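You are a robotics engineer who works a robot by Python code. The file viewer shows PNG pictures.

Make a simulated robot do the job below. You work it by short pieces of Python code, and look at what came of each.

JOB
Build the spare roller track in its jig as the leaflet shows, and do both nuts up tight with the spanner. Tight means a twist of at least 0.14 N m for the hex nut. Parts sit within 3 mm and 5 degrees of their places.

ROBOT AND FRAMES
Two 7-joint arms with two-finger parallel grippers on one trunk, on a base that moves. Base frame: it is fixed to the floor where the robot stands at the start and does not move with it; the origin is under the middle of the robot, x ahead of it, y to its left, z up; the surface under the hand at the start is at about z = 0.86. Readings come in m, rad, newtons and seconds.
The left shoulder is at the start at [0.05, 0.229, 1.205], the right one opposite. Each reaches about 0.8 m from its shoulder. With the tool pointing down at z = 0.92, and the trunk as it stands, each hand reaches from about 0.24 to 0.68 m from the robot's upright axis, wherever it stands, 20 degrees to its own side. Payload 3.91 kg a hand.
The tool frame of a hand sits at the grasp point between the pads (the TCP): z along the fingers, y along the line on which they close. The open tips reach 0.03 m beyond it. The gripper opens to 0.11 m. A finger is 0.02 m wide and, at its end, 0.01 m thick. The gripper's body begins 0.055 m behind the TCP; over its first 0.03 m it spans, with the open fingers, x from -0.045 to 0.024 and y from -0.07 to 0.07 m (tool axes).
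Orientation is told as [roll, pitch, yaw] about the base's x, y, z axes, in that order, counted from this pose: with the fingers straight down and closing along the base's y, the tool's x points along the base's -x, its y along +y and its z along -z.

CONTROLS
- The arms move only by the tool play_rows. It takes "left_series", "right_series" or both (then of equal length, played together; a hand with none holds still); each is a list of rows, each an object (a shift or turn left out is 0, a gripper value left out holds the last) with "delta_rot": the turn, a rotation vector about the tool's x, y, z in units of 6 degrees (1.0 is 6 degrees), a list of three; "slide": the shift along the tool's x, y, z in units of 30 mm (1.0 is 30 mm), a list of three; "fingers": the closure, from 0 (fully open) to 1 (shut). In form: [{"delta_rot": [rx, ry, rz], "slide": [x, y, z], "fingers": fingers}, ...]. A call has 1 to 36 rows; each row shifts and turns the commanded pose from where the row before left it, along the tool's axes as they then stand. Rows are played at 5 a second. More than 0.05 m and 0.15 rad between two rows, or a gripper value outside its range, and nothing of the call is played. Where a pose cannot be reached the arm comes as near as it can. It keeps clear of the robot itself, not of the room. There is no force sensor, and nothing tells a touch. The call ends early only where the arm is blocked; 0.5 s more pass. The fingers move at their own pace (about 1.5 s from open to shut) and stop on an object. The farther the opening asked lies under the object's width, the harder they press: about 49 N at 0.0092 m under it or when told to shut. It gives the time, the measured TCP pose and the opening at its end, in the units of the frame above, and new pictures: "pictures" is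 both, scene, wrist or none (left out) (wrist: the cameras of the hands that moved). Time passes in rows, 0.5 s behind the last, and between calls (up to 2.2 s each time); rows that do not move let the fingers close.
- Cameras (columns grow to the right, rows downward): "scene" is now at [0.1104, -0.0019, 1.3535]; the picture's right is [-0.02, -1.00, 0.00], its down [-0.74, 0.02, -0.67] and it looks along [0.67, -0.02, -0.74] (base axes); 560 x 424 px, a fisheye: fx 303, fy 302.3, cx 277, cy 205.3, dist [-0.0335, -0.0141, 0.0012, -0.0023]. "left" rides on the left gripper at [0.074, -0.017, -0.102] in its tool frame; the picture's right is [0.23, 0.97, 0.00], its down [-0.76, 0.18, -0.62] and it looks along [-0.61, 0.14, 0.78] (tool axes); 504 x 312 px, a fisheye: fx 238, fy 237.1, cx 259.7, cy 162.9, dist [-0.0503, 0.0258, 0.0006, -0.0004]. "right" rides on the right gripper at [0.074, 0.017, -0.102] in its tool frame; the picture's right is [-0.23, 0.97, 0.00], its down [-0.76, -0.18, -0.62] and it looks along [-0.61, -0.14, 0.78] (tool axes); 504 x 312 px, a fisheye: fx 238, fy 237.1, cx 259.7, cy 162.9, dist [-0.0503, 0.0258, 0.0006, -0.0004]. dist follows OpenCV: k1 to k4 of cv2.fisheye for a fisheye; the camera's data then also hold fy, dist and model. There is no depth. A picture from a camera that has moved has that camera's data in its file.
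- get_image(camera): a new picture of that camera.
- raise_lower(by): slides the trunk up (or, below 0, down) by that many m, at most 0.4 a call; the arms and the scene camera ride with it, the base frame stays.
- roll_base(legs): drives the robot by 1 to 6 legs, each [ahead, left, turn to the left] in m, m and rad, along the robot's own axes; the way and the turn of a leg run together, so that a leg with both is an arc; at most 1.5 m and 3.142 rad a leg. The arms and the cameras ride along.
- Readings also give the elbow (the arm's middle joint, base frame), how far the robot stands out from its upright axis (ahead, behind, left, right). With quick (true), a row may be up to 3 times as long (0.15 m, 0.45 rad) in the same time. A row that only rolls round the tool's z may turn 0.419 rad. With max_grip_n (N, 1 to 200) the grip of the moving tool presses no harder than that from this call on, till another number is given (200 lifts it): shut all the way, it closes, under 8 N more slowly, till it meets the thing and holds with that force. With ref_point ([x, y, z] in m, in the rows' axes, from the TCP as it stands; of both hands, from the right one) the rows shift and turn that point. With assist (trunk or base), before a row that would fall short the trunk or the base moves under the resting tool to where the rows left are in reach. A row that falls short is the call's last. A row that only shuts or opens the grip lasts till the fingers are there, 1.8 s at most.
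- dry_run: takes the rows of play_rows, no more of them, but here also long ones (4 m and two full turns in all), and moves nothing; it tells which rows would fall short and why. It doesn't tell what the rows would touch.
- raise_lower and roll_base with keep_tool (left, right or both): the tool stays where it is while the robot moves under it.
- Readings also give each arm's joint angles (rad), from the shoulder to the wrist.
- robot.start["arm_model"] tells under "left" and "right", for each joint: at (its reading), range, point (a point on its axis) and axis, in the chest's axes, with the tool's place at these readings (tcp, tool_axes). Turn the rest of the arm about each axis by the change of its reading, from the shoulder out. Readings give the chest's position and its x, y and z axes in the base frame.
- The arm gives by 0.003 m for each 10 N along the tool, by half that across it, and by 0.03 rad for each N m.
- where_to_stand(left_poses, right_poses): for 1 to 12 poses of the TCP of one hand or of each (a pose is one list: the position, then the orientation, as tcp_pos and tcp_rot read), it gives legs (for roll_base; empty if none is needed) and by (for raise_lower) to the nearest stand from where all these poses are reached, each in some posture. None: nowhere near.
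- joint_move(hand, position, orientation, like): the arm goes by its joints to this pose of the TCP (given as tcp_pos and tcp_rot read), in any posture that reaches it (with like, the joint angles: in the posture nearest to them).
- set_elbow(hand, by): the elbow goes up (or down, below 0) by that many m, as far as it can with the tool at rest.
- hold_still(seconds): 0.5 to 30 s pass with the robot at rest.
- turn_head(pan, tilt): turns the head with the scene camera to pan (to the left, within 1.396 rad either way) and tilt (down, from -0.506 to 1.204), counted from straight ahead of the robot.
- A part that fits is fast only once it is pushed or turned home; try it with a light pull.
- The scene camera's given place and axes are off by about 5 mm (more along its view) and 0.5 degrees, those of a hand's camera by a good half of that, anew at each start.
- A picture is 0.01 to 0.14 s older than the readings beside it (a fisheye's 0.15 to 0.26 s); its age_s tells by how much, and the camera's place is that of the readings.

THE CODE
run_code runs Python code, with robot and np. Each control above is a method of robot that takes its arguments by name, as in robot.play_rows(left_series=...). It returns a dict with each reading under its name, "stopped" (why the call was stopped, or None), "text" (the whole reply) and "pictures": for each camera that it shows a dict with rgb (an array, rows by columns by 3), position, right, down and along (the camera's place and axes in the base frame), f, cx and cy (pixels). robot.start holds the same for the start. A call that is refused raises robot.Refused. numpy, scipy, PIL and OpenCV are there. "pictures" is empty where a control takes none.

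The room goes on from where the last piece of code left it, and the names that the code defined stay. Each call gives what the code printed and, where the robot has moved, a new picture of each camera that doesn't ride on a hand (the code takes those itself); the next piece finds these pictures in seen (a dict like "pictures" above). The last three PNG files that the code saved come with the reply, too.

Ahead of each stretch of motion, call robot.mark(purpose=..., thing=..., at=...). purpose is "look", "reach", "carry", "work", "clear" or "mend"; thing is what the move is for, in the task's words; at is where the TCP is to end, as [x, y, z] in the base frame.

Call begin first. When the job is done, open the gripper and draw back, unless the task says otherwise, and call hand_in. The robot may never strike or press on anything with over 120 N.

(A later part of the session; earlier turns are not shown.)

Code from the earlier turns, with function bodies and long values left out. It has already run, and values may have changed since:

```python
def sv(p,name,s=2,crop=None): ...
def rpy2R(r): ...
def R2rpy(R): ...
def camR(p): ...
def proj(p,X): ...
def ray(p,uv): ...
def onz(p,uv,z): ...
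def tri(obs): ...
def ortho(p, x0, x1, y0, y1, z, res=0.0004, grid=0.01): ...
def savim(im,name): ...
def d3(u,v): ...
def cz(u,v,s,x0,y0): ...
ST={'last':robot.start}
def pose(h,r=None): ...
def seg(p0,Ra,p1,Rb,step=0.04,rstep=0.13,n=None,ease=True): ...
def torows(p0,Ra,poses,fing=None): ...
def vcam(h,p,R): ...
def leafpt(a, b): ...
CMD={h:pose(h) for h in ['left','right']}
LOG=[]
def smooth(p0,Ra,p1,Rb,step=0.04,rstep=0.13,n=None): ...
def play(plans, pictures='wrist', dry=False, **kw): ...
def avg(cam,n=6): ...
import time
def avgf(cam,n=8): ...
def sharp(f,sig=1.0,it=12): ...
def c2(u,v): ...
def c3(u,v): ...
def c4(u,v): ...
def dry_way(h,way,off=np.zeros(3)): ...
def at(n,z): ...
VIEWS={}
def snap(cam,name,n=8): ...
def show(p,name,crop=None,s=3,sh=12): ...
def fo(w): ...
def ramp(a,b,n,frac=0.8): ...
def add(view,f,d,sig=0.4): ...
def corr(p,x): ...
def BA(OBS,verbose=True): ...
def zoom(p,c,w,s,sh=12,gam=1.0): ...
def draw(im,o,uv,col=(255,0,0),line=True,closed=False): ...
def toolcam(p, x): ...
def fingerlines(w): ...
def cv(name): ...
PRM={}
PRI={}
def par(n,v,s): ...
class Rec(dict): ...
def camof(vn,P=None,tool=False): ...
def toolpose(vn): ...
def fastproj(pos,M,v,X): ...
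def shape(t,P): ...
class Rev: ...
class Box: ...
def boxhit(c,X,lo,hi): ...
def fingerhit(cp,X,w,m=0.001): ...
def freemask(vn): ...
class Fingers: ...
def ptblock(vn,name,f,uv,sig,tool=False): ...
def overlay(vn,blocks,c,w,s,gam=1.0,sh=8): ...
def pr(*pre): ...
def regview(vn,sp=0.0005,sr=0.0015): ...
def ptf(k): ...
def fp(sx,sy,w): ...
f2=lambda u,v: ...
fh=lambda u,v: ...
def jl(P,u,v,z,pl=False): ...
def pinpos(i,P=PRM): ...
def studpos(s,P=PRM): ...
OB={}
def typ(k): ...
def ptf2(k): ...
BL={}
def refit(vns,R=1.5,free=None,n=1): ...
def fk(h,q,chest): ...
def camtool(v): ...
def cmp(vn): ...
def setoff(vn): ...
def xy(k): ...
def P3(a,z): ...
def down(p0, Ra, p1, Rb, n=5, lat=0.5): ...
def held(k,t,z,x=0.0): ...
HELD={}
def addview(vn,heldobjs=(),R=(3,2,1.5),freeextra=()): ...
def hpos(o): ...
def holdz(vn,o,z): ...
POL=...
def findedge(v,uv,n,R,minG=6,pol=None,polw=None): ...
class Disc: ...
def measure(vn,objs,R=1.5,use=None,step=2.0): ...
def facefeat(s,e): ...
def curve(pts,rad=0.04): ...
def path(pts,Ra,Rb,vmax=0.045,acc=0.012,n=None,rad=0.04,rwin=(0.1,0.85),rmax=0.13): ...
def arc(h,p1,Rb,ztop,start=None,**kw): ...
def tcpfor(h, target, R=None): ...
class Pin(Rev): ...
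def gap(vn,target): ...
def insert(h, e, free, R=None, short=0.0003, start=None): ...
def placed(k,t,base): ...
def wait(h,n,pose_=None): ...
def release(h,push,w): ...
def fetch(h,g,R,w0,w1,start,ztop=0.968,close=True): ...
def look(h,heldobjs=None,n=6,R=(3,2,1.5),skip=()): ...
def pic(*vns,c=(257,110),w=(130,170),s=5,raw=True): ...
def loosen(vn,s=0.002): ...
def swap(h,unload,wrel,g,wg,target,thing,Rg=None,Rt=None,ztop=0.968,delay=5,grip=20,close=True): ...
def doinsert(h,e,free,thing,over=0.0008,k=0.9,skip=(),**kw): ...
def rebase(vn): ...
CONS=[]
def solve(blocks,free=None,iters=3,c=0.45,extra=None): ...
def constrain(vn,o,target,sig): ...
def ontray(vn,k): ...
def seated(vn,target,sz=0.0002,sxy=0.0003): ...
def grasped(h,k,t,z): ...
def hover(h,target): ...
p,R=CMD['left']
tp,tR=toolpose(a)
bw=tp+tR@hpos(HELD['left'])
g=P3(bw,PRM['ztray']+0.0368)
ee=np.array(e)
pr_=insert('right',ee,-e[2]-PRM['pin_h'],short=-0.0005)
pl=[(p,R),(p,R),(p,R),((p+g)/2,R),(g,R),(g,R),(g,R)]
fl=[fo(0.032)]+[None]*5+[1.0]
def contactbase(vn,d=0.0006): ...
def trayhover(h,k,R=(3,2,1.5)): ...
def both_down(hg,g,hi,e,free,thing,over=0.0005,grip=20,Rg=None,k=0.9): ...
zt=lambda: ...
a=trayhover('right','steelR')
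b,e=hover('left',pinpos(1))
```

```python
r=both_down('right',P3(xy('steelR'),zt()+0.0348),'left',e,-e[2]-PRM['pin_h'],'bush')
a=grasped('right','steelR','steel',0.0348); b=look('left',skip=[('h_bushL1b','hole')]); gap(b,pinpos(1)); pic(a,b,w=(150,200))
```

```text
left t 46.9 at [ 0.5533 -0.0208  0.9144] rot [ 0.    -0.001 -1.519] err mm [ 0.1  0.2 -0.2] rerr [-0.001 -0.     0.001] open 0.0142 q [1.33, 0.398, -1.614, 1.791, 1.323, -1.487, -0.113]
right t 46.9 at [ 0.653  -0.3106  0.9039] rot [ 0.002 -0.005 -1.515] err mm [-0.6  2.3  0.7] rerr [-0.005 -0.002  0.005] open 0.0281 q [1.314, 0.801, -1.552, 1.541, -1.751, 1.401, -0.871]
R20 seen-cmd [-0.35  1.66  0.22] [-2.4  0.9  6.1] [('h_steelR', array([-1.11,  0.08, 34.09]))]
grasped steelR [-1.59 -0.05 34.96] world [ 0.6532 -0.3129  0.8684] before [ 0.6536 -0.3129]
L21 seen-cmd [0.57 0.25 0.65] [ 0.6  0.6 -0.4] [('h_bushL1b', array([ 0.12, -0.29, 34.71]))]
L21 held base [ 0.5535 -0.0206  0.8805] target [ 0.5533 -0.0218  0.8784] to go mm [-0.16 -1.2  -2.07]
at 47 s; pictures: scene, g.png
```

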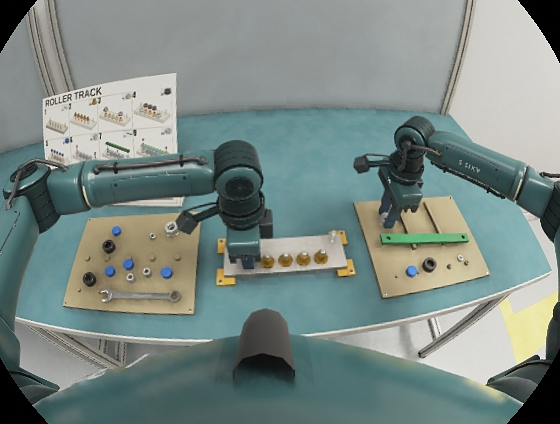

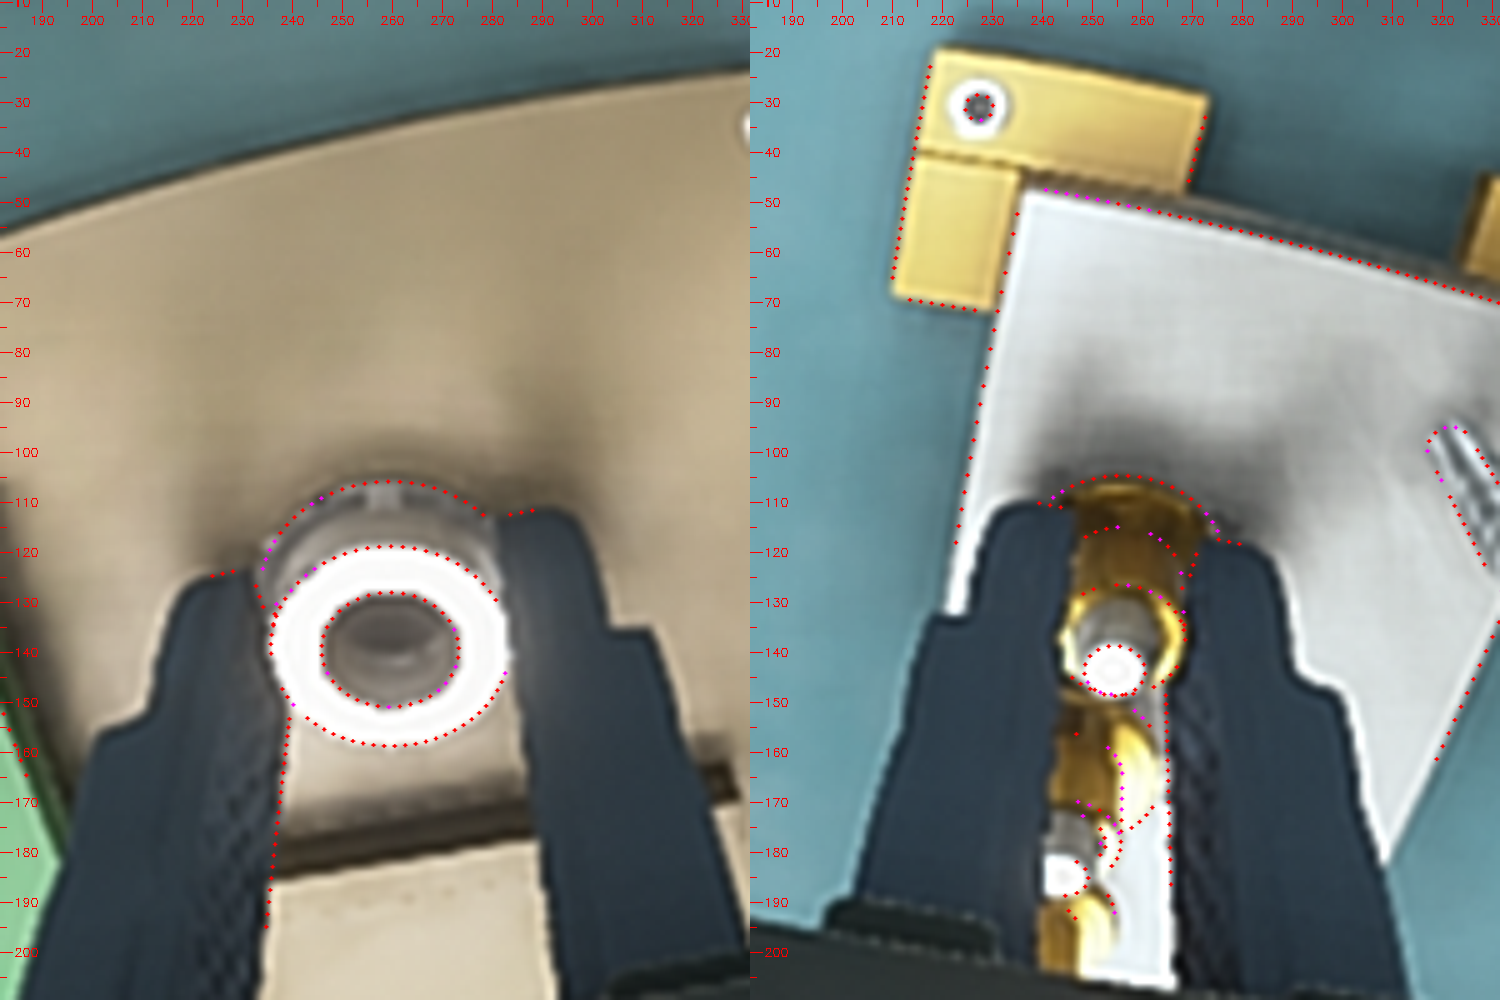

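```python
PRM['h_bushL1b_z']=0.03663; PRM['h_bushL1b_x']=-0.00098
seated('L21',lambda P:pinpos(1,P),0.0003)
for i in range(1,6):
    par('B%d_dx'%i,0,0.0003); par('B%d_dy'%i,0,0.0003)
def bushpos(i,P=PRM): return pinpos(i,P)+np.array([P['B%d_dx'%i],P['B%d_dy'%i],0])
for i in range(2,6): OB['B%d'%i].base=lambda P,i=i:bushpos(i,P)
for v in BL.values():
    for b_ in v: b_.pop('used',None)
def addview(vn,heldobjs=(),R=(3,2,1.5),freez=False):
    v=VIEWS[vn]; regview(vn,0.0008,0.002); v['objs']=list(OB.values()); v['held']=list(heldobjs)
    fr=lambda k:k.startswith('V'+vn+'_') or k=='fd_'+vn or any(k.startswith(o.name+'_') and (freez or not k.endswith('_z')) for o in heldobjs)
    for r_ in R:
        BL[vn]=measure(vn,v['objs'],r_); solve(BL[vn],free=fr,iters=3,c=0.45 if r_<2 else 1.0)
def grasped(h,k,t,z,skip=()):
    OB.pop(k); HELD[h]=held(k,t,z); vn=look(h,skip=skip); ontray(vn,k); addview(vn,[HELD[h]],R=(1.5,1.25),freez=True)
    p,R=toolpose(vn); print('grasped',k,(hpos(HELD[h])*1e3).round(2),'world',p+R@hpos(HELD[h]),'before',xy(k)); rebase(vn); return vn
contactbase('L21')
r=swap('left',0,0.030,P3(xy('steelL'),zt()+0.0348+0.02),0.048,bushpos(5)+[0,0,0.0305],'steel roller',close=False)
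placed('B1','bush',lambda P:bushpos(1,P))
a=trayhover('left','steelL'); b,e=hover('right',bushpos(5))
ST['last']=robot.hold_still(seconds=0.7); b2,e=hover('right',bushpos(5))
pic(a,b2,w=(150,200))
```

```text
every row is in reach
left t 50.3 at [0.6423 0.1473 0.9243] rot [ 0.001  0.005 -1.521] err mm [2.3 1.3 1.1] rerr [ 0.005 -0.001 -0.001] open 0.0482 q [1.349, 0.737, -1.546, 1.611, 1.396, -1.456, -0.639]
right t 50.3 at [ 0.5609 -0.1522  0.9434] rot [ 0.003  0.002 -1.518] err mm [ 0.3  2.1 -0.5] rerr [ 0.002 -0.003  0.002] open 0.0281 q [1.365, 0.571, -1.564, 1.888, -1.77, 1.524, -0.302]
L22 seen-cmd [2.42 0.55 1.16] [ 5.1 -0.8 -2.8] []
steelL [0.6402 0.1462] moved [0.19 0.21] tool [0.6426 0.1468 0.9244]
R23 seen-cmd [ 0.15  0.27 -0.24] [1.1 0.4 4.3] [('h_steelR', array([-1.39,  0.01, 34.96]))]
R23 held base [ 0.5609 -0.1554  0.9087] target [ 0.5607 -0.1559  0.8784] to go mm [ -0.2   -0.51 -30.26]
R24 seen-cmd [ 0.21 -0.07  0.37] [0.9 0.2 4.9] [('h_steelR', array([-1.43, -0.01, 34.96]))]
R24 held base [ 0.5611 -0.1555  0.9091] target [ 0.5607 -0.1559  0.8784] to go mm [ -0.4   -0.39 -30.63]
at 51 s; pictures: scene, g.png
```

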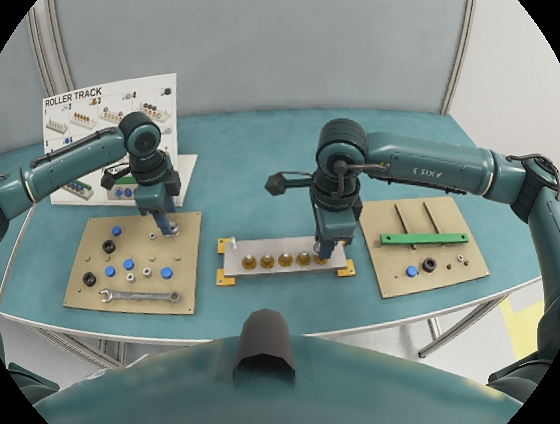

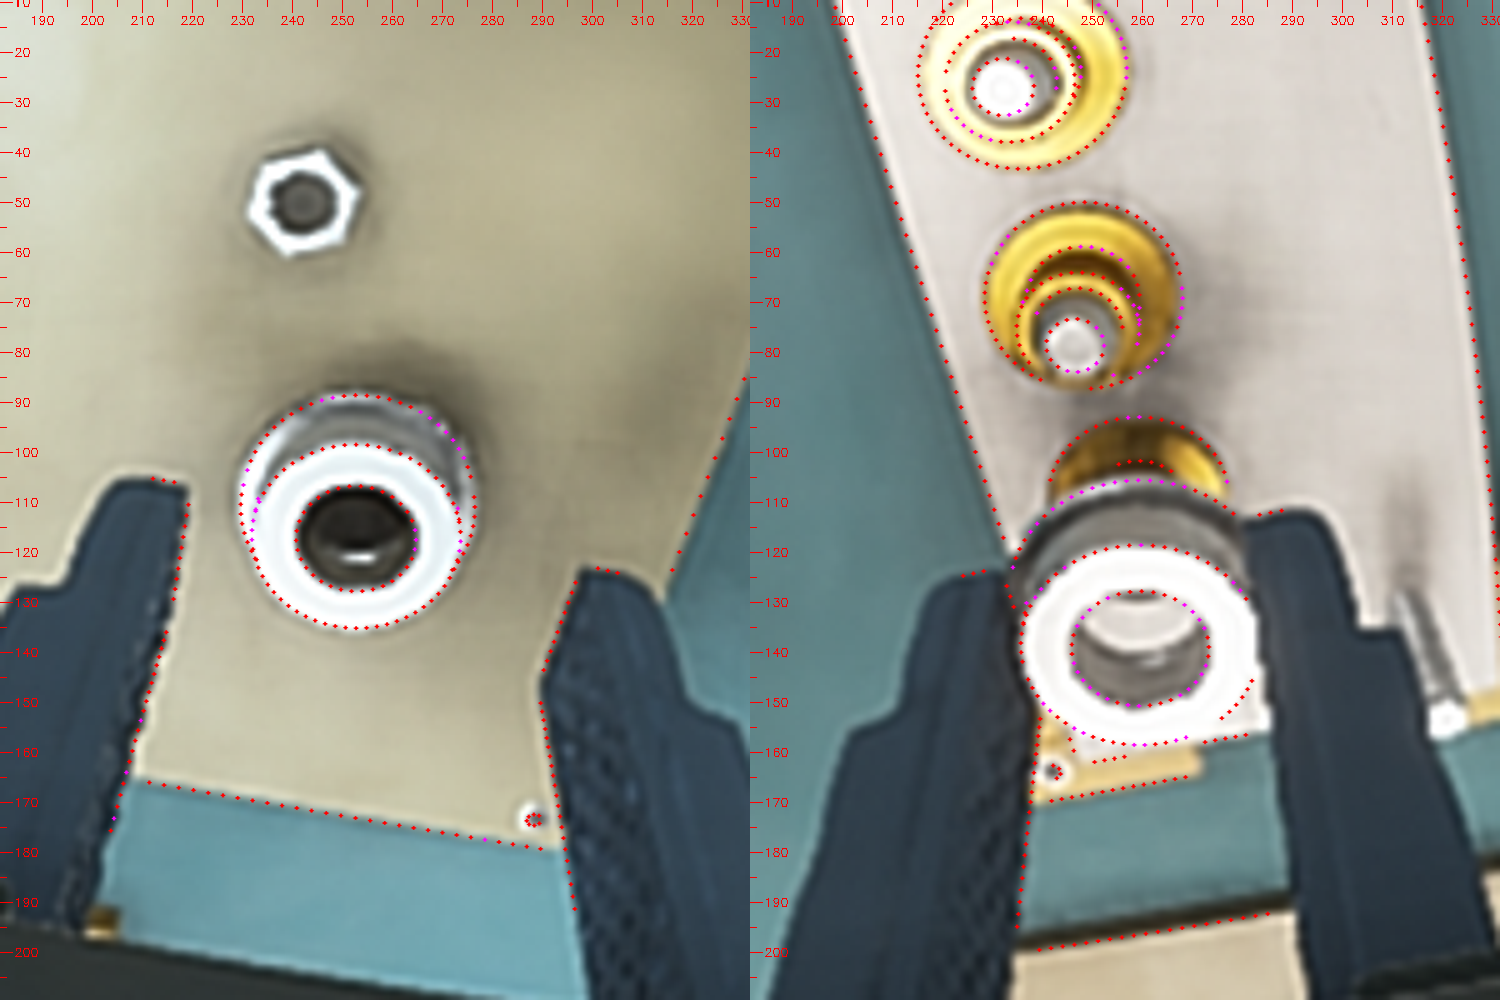

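```python
BL.pop('R23')
t0=time.time(); refit(['L19','L21','R15','R17','R18','R20','L22','R24','L16'],1.25); print(time.time()-t0)
pr('B','steel','h_steelR','z','bush_')
e=gap('R24',bushpos(5)+[0,0,PRM['bush_hf']]); rebase('R24'); rebase('L22')
r=both_down('left',P3(xy('steelL'),zt()+0.0348),'right',e,-e[2]-PRM['bush_h']+PRM['bush_hf'],'steel roller',k=1.0)
a=grasped('left','steelL','steel',0.0348); b=look('right',skip=[('h_steelR','hole')]); gap(b,bushpos(5)+[0,0,PRM['bush_hf']]); pic(a,b,w=(150,200))
```

```text
4.987229585647583
B1_dx 0.00(0.00)  B1_dy 0.00(0.00)  B2_dx -0.01(0.06)  B2_dy 0.09(0.09)  B3_dx 0.25(0.04)  B3_dy 0.24(0.05)  B4_dx -0.18(0.09)  B4_dy 0.11(0.11)  B5_dx -0.01(0.09)  B5_dy 0.35(0.13)
steel_rf 16.87(0.06)  steel_hf 3.48(0.33)  steel_r 14.30(0.04)  steel_h 12.53(0.12)  steel_ri 8.32(0.04)  steelL_x 640.32(0.36)  steelL_y 146.15(0.26)  steelR_x 653.55(0.33)  steelR_y -313.07(0.32)
h_steelR_x -1.70(0.28)  h_steelR_y 0.00(0.10)  h_steelR_z 35.31(0.59)
zt 860.00(5.00)  ztray 868.33(0.62)  zplate 878.28(0.62)  zblk 868.03(0.62)  zrail 885.68(0.62)
bush_rf 13.51(0.04)  bush_hf 3.18(0.14)  bush_r 7.66(0.02)  bush_h 17.81(0.09)  bush_ri 5.58(0.02)
R24 held base [ 0.5611 -0.1557  0.9088] target [ 0.5607 -0.1556  0.8815] to go mm [ -0.41   0.06 -27.34]
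right t 54.0 at [ 0.5605 -0.1528  0.9167] rot [ 0.003  0.002 -1.518] err mm [-0.1  1.2  0.4] rerr [ 0.002 -0.003  0.002] open 0.0281 q [1.319, 0.567, -1.593, 1.868, -1.822, 1.48, -0.311]
left t 54.0 at [0.6386 0.148  0.9023] rot [-0.005  0.009 -1.52 ] err mm [-1.7  1.9 -0.8] rerr [0.009 0.005 0.   ] open 0.0285 q [1.307, 0.733, -1.559, 1.6, 1.368, -1.421, -0.639]
L25 seen-cmd [-2.34  1.03 -0.79] [ 6.2  5.9 -0.6] [('h_steelL', array([-1.58, -0.02, 34.8 ]))]
grasped steelL [-1.14 -0.07 33.95] world [0.6378 0.1462 0.8683] before [0.6403 0.1461]
R26 seen-cmd [-0.39 -0.91  1.45] [ 1.9 -0.6  6.5] [('h_steelR', array([-1.44, -0.01, 35.31]))]
R26 held base [ 0.5603 -0.1563  0.8824] target [ 0.5607 -0.1556  0.8815] to go mm [ 0.41  0.62 -0.95]
at 54 s; pictures: scene, g.png
```

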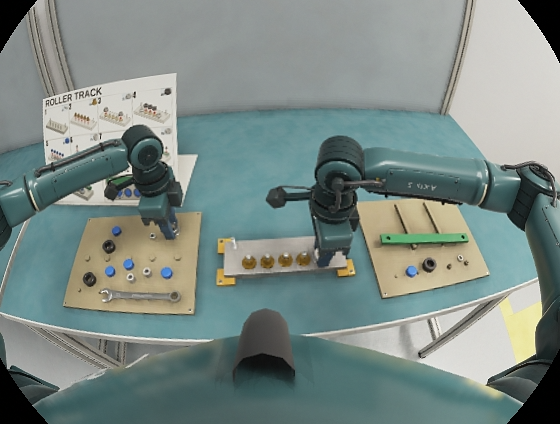

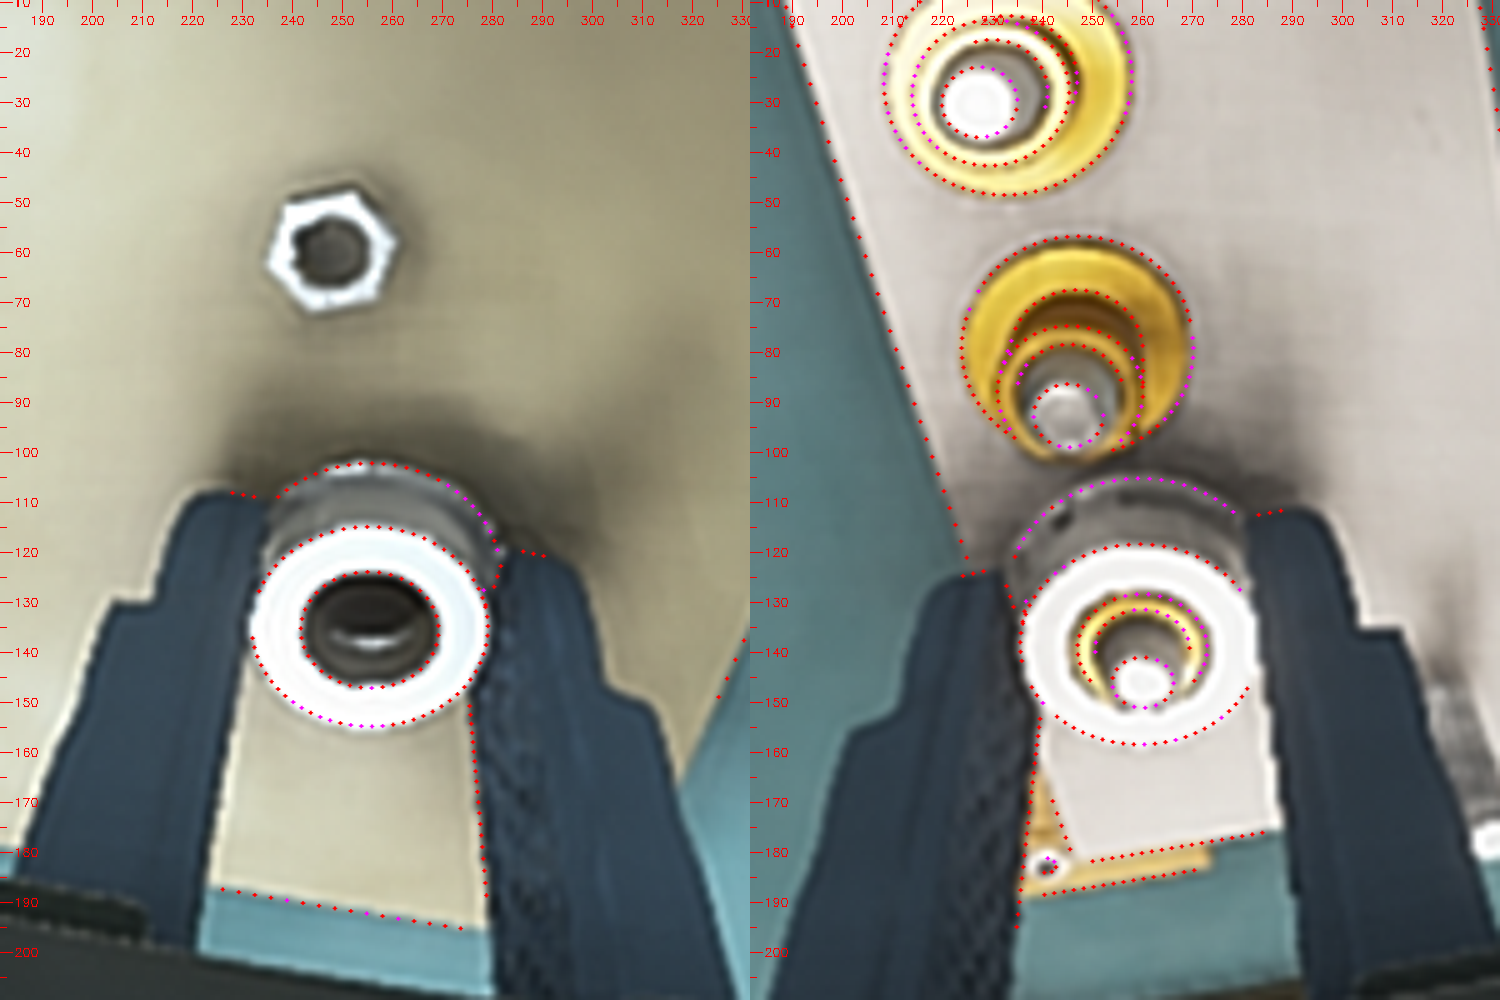

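```python
contactbase('R26',0.001)
r=swap('right',0,0.042,P3(xy('blackR'),zt()+0.0348+0.02),0.046,bushpos(1)+[0,0,0.0305],'black roller',close=False)
def rollerobj(i,t):
    par('W%d_dx'%i,0,0.0006); par('W%d_dy'%i,0,0.0006); par('W%d_dz'%i,0,0.0003)
    placed('W%d'%i,t,lambda P:pinpos(i,P)+np.array([P['W%d_dx'%i],P['W%d_dy'%i],P['bush_hf']+P['W%d_dz'%i]]))
rollerobj(5,'steel')
a=trayhover('right','blackR'); b,e=hover('left',bushpos(1))
solve(BL[b]+BL['L25'],free=lambda k:k.startswith(('V'+b+'_','B1_','h_steelL_x','h_steelL_y'))); pr('B1'); rebase(b); e=gap(b,bushpos(1)+[0,0,PRM['bush_hf']])
pic(a,b,w=(150,200))
```

```text
every row is in reach
right t 57.4 at [ 0.5309 -0.3801  0.9209] rot [ 0.001  0.002 -1.515] err mm [ 1.7 -0.1 -2.2] rerr [ 0.002 -0.001  0.005] open 0.0463 q [1.314, 1.257, -1.595, 2.039, -1.763, 1.367, -0.824]
left t 57.4 at [ 0.5547 -0.0216  0.9417] rot [-0.004  0.005 -1.521] err mm [ 1.3 -0.8 -1. ] rerr [ 0.005  0.004 -0.001] open 0.0285 q [1.381, 0.398, -1.587, 1.808, 1.381, -1.531, -0.105]
R27 seen-cmd [ 0.87 -0.43 -1.07] [0.  2.2 5.9] []
blackR [ 0.5292 -0.38  ] moved [0. 0.] tool [ 0.5301 -0.3804  0.922 ]
L28 seen-cmd [ 1.21 -0.53 -0.35] [ 5.8  3.8 -0.8] [('h_steelL', array([-1.15, -0.07, 33.95]))]
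L28 held base [ 0.5545 -0.0223  0.9084] target [ 0.5534 -0.0219  0.8783] to go mm [ -1.09   0.35 -30.14]
B1_dx 0.08(0.14)  B1_dy 0.21(0.15)
L28 held base [ 0.5545 -0.0223  0.9084] target [ 0.5535 -0.0217  0.8815] to go mm [ -1.     0.54 -26.95]
at 57 s; pictures: scene, g.png
```

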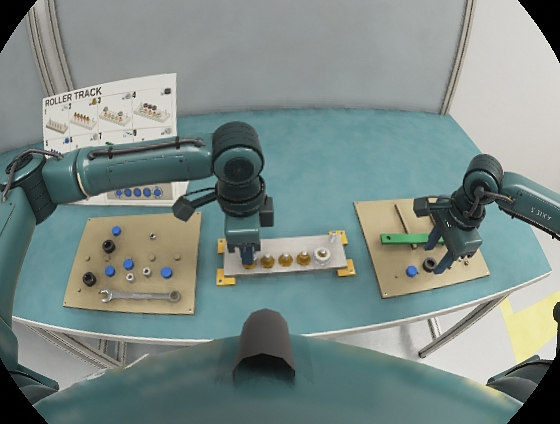

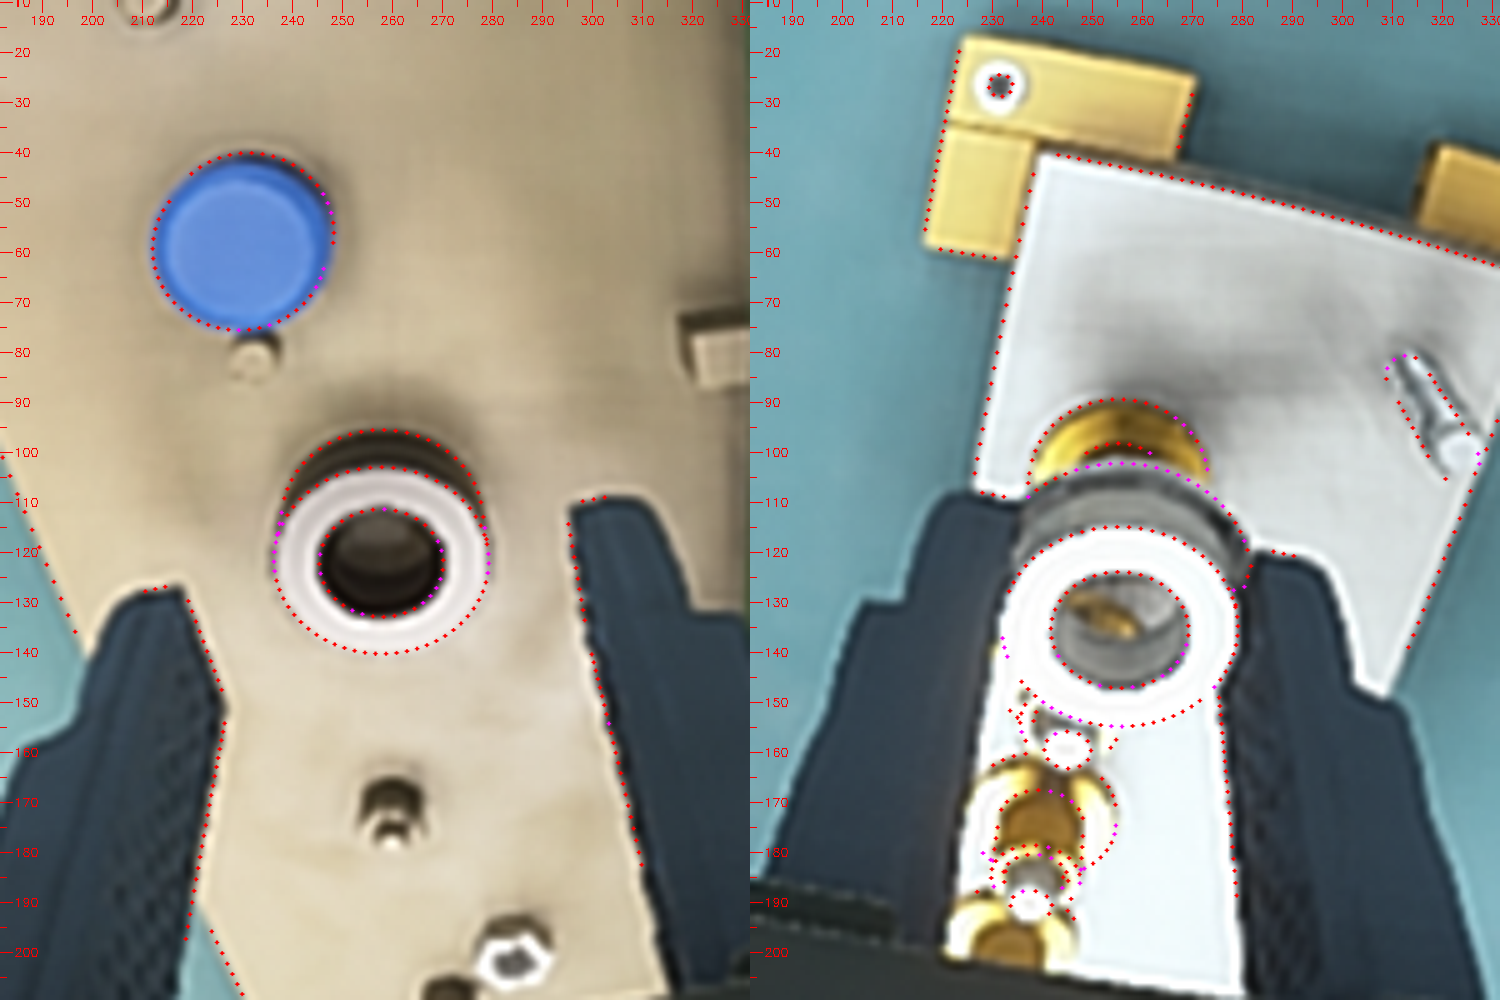

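```python
r=both_down('right',P3(xy('blackR'),zt()+0.0348),'left',e,-e[2]-PRM['bush_h']+PRM['bush_hf'],'steel roller',k=0.8)
a=grasped('right','blackR','black',0.0348); b=look('left',skip=[('h_steelL','hole')]); gap(b,bushpos(1)+[0,0,PRM['bush_hf']]); pic(a,b,w=(150,200))
```

```text
left t 60.2 at [ 0.5528 -0.0187  0.9144] rot [-0.002  0.005 -1.521] err mm [-1.   2.2 -0.5] rerr [ 0.005  0.002 -0.001] open 0.0285 q [1.335, 0.396, -1.616, 1.789, 1.328, -1.492, -0.112]
right t 60.2 at [ 0.5275 -0.3788  0.9028] rot [ 0.001  0.002 -1.515] err mm [-1.7  1.2 -0.3] rerr [ 0.002 -0.001  0.005] open 0.0276 q [1.278, 1.248, -1.613, 2.025, -1.798, 1.325, -0.819]
R29 seen-cmd [-1.19 -0.28  1.15] [2.4 0.6 5.8] [('h_blackR', array([ 0.56,  0.33, 34.8 ]))]
grasped blackR [ 0.05  0.16 35.9 ] world [ 0.5282 -0.3801  0.8683] before [ 0.5292 -0.38  ]
L30 seen-cmd [-0.17  0.49  1.23] [5.7 3.  0.6] [('h_steelL', array([-0.97, -0.16, 33.95]))]
L30 held base [ 0.5534 -0.0212  0.8822] target [ 0.5535 -0.0217  0.8815] to go mm [ 0.03 -0.55 -0.73]
at 60 s; pictures: scene, g.png
```

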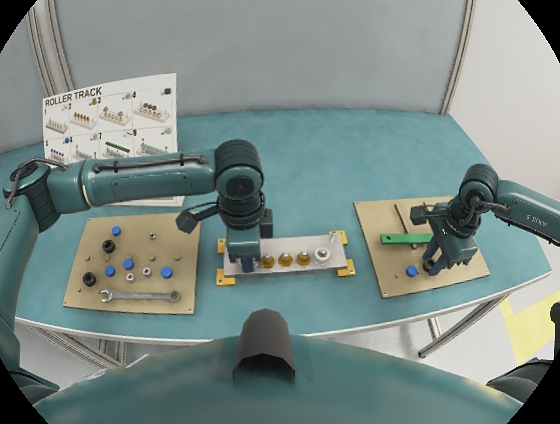

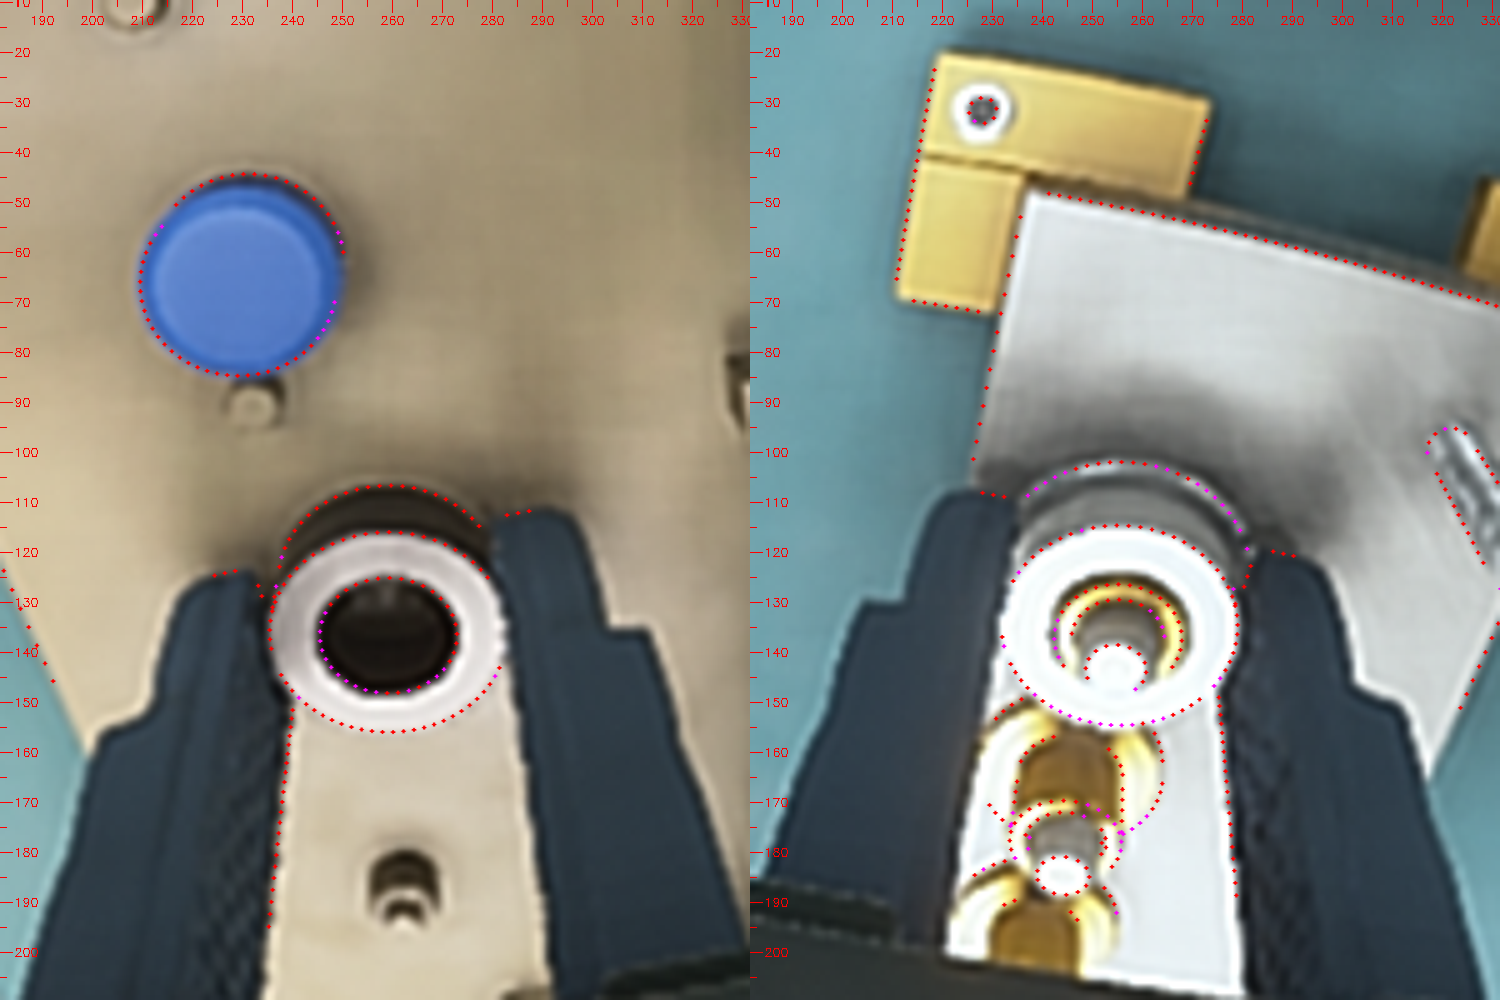

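```python
contactbase('L30',0.001)
r=swap('left',0,0.042,P3(xy('blackL1'),zt()+0.0348+0.02),0.046,bushpos(4)+[0,0,0.0305],'black roller',close=False)
rollerobj(1,'steel')
def hoverB(h,i,gv):
    b,e=hover(h,bushpos(i)); n=HELD[h].name
    solve(BL[b]+BL[gv],free=lambda k:k.startswith(('V'+b+'_','B%d_'%i,'W',n+'_x',n+'_y'))); pr('B%d'%i); rebase(b)
    return b,gap(b,bushpos(i)+[0,0,PRM['bush_hf']])
a=trayhover('left','blackL1'); b,e=hoverB('right',4,'R29')
pic(a,b,w=(150,200))
```

```text
every row is in reach
left t 64.0 at [0.5883 0.2897 0.922 ] rot [-0.002  0.005 -1.521] err mm [-1.2  0.9 -1.1] rerr [ 0.005  0.002 -0.001] open 0.0461 q [1.311, 1.161, -1.538, 1.777, 1.422, -1.395, -0.894]
right t 64.0 at [ 0.5584 -0.123   0.9444] rot [ 0.001  0.002 -1.515] err mm [-0.1 -0.6 -0.3] rerr [ 0.002 -0.001  0.005] open 0.0276 q [1.377, 0.476, -1.574, 1.848, -1.761, 1.527, -0.25]
L31 seen-cmd [-1.6   0.8  -0.06] [ 5.2  2.2 -1.8] []
blackL1 [0.5895 0.289 ] moved [-0.02  0.11] tool [0.5879 0.2897 0.923 ]
R32 seen-cmd [-0.37 -0.51  0.69] [1.2 3.1 7. ] [('h_blackR', array([ 0.01,  0.  , 35.9 ]))]
R32 held base [ 0.558  -0.1229  0.9095] target [ 0.5587 -0.1224  0.8783] to go mm [  0.65   0.51 -31.19]
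B4_dx -0.29(0.13)  B4_dy 0.24(0.15)
R32 held base [ 0.5581 -0.1228  0.9095] target [ 0.5586 -0.1222  0.8815] to go mm [  0.48   0.59 -28.01]
at 64 s; pictures: scene, g.png
```

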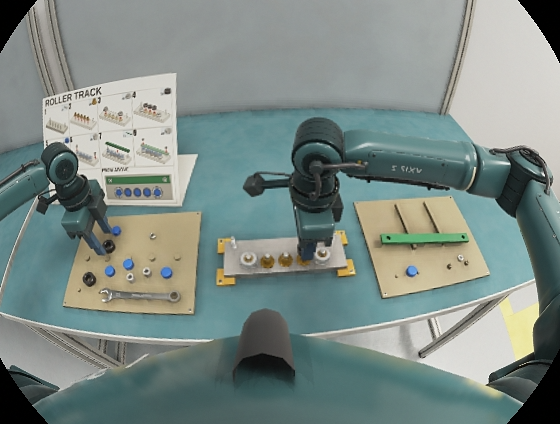

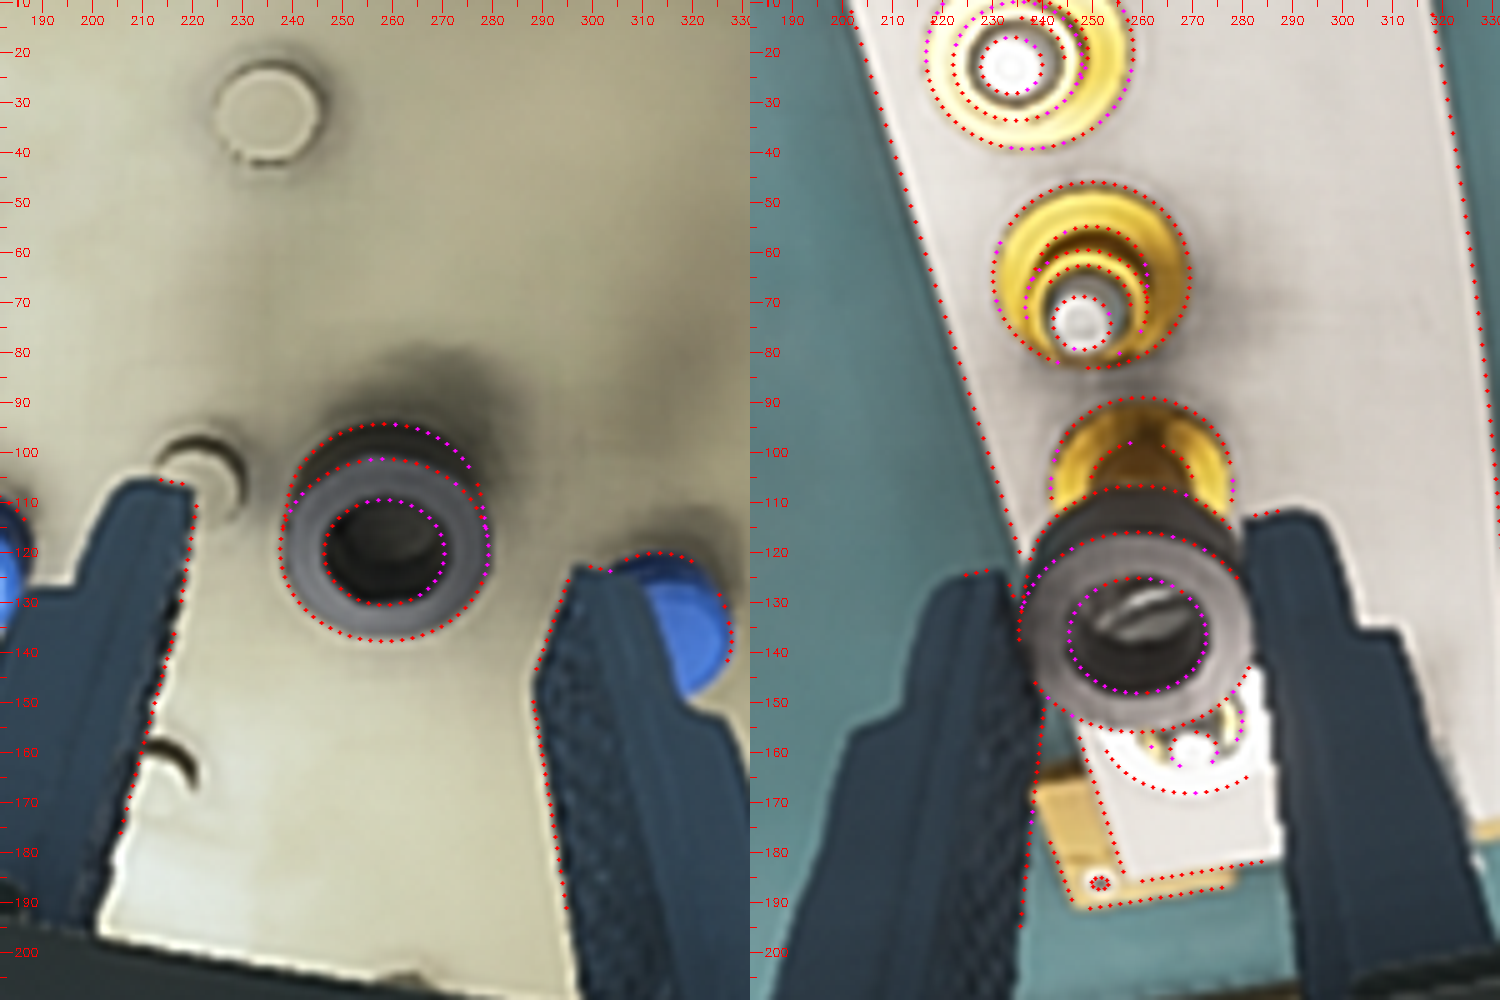

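```python
def both_down(hg,g,hi,e,free,thing,over=0.0005,grip=20,Rg=None,k=0.9,w=None):
    plan={}
    if hi:
        ee=np.array(e); ee[:2]*=k; ps=insert(hi,ee,free,short=-over); plan[hi]=(ps+[ps[-1]]*(0 if hg else 2),None)
    if hg:
        pg=down(*CMD[hg],np.array(g),CMD[hg][1] if Rg is None else Rg,4 if w is None else 6); n=max(len(pg),len(plan[hi][0]) if hi else 0)
        pg+=[pg[-1]]*(n-len(pg)+1); plan[hg]=(pg,[None if w is None else fo(w)]+[None]*(n-1)+[1.0])
    if hi: robot.mark(purpose='carry',thing=thing,at=plan[hi][0][-1][0].tolist())
    else: robot.mark(purpose='reach',thing=thing,at=list(map(float,g)))
    return play(plan,pictures=None,max_grip_n=grip)
print(xy('capL4'))
r=both_down('left',P3(xy('blackL1')-[0.0007,0],zt()+0.0356),'right',e,-e[2]-PRM['bush_h']+PRM['bush_hf'],'black roller',k=0.8,w=0.037)
a=grasped('left','blackL1','black',0.0356); b=look('right',skip=[('h_blackR','hole')]); gap(b,bushpos(4)+[0,0,PRM['bush_hf']]); pic(a,b,w=(150,200))
```

```text
[0.6338 0.2841]
right t 66.3 at [ 0.5593 -0.1201  0.9167] rot [ 0.001  0.002 -1.515] err mm [ 0.8  2.4 -0.2] rerr [ 0.002 -0.001  0.005] open 0.0276 q [1.333, 0.464, -1.606, 1.817, -1.812, 1.485, -0.258]
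left t 66.3 at [0.5891 0.2883 0.9036] rot [-0.002  0.005 -1.521] err mm [ 0.3 -0.7 -0.3] rerr [ 0.005  0.002 -0.001] open 0.0278 q [1.274, 1.14, -1.55, 1.751, 1.4, -1.354, -0.892]
L33 seen-cmd [ 0.35 -1.36 -0.03] [ 6.6  3.  -1. ] [('h_blackL1', array([ 1.34, -0.3 , 35.6 ]))]
grasped blackL1 [ 1.32 -0.34 35.55] world [0.5886 0.2891 0.8683] before [0.5895 0.289 ]
R34 seen-cmd [0.21 0.92 1.49] [2.1 4.2 7.6] [('h_blackR', array([-0.15, -0.07, 35.9 ]))]
R34 held base [ 0.5585 -0.1216  0.8824] target [ 0.5586 -0.1222  0.8815] to go mm [ 0.06 -0.63 -0.99]
at 66 s; pictures: scene, g.png
```

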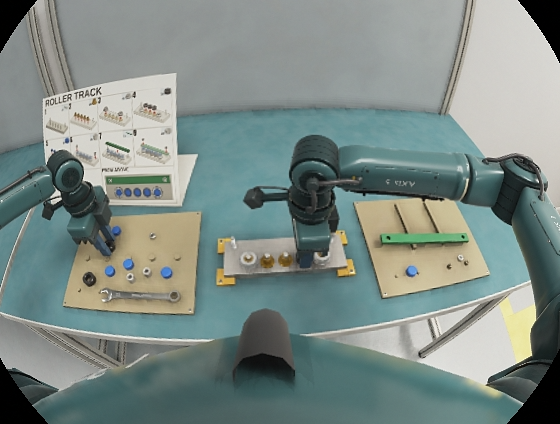

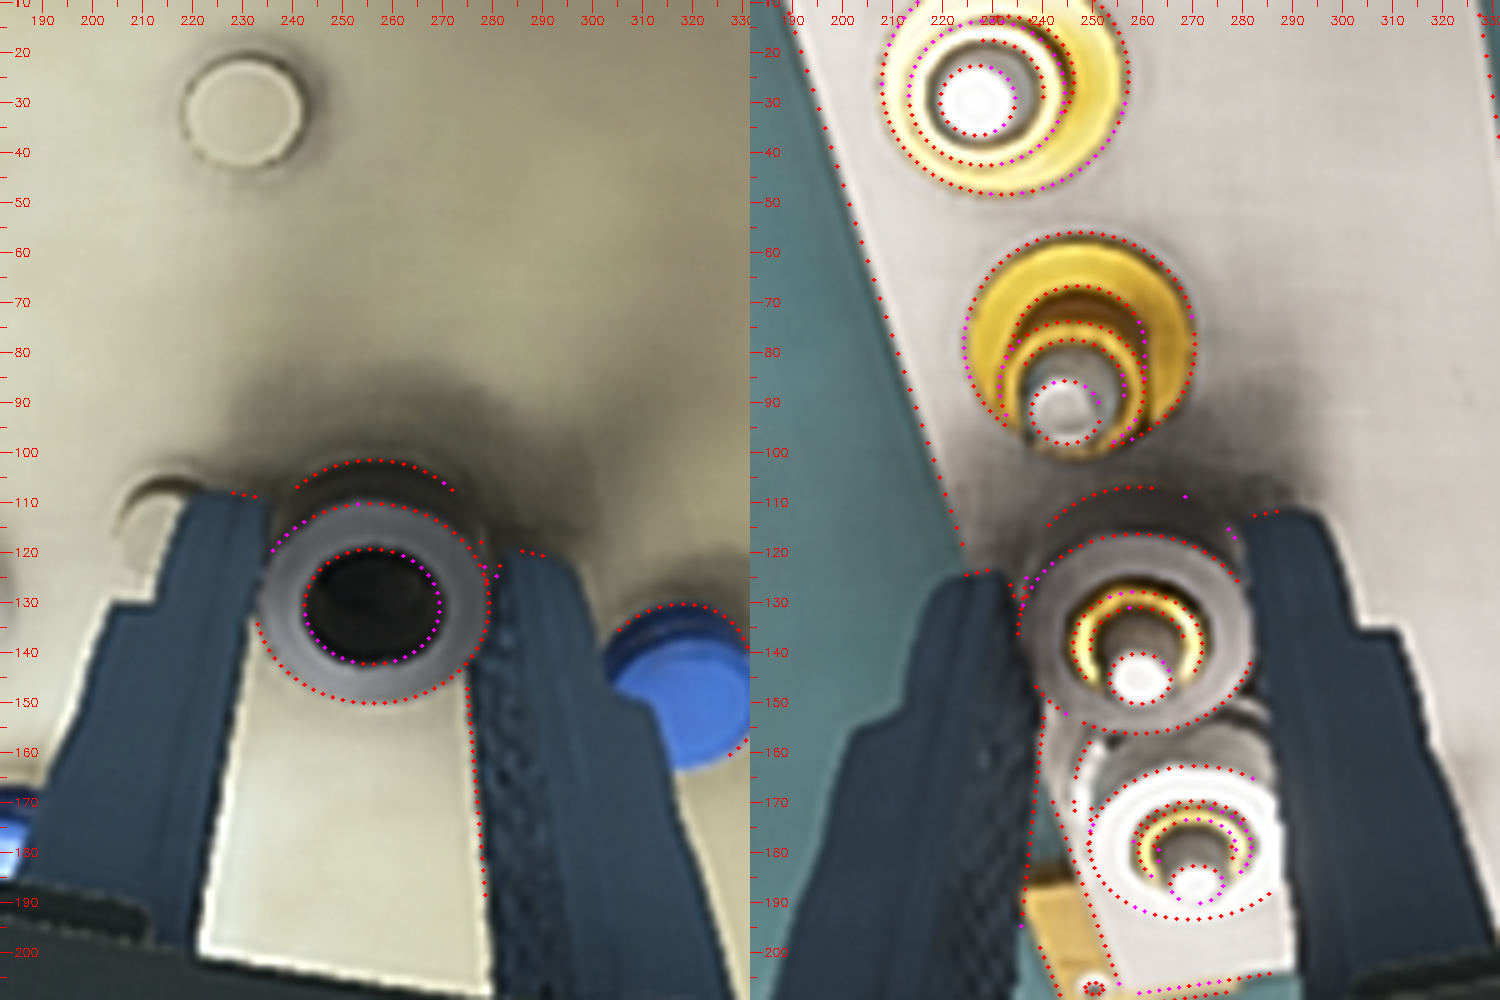

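```python
contactbase('R34',0.001)
r=swap('right',0,0.040,P3(xy('capR'),zt()+0.0328+0.02),0.040,bushpos(3)+[0,0,0.0305],'cap',close=False)
rollerobj(4,'black')
class Cap(Rev):
    def feats(s):
        def f(P,cp,t): a=2*np.pi*t; r=P['cap_rt']; return s.base(P)+np.stack([r*np.cos(a),r*np.sin(a),0*a+P['cap_h']*s.up],1)
        return Rev.feats(s)+[('face',f,None)]
par('cap_rt',0.009,0.001); POL[('cap','face')]=-1
a=trayhover('right','capR'); b,e=hoverB('left',3,'L33')
pic(a,b,w=(150,200))
```

```text
every row is in reach
right t 70.5 at [ 0.5204 -0.3348  0.9165] rot [ 0.     0.002 -1.524] err mm [ 0.6  0.5 -4.6] rerr [ 0.002  0.    -0.004] open 0.0396 q [1.311, 1.164, -1.614, 2.105, -1.805, 1.382, -0.653]
left t 70.5 at [ 0.5595 -0.0901  0.9418] rot [-0.003  0.    -1.518] err mm [ 1.8 -0.1 -2.5] rerr [-0.     0.003  0.002] open 0.0278 q [1.389, 0.178, -1.59, 1.625, 1.391, -1.531, -0.07]
R35 seen-cmd [ 0.74 -0.01 -3.3 ] [ 2.  -0.7 -2.6] []
capR [ 0.5198 -0.3353] moved [ 0.02 -0.01] tool [ 0.5205 -0.3353  0.9178]
L36 seen-cmd [ 2.1  -0.8  -1.03] [1.8 3.8 1. ] [('h_blackL1', array([ 1.23, -0.03, 35.55]))]
L36 held base [ 0.5595 -0.0895  0.9077] target [ 0.5573 -0.0887  0.8783] to go mm [ -2.27   0.81 -29.47]
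B3_dx 0.42(0.12)  B3_dy 0.12(0.15)
L36 held base [ 0.5595 -0.0895  0.9077] target [ 0.5575 -0.0888  0.8815] to go mm [ -2.07   0.65 -26.25]
at 71 s; pictures: scene, g.png
```

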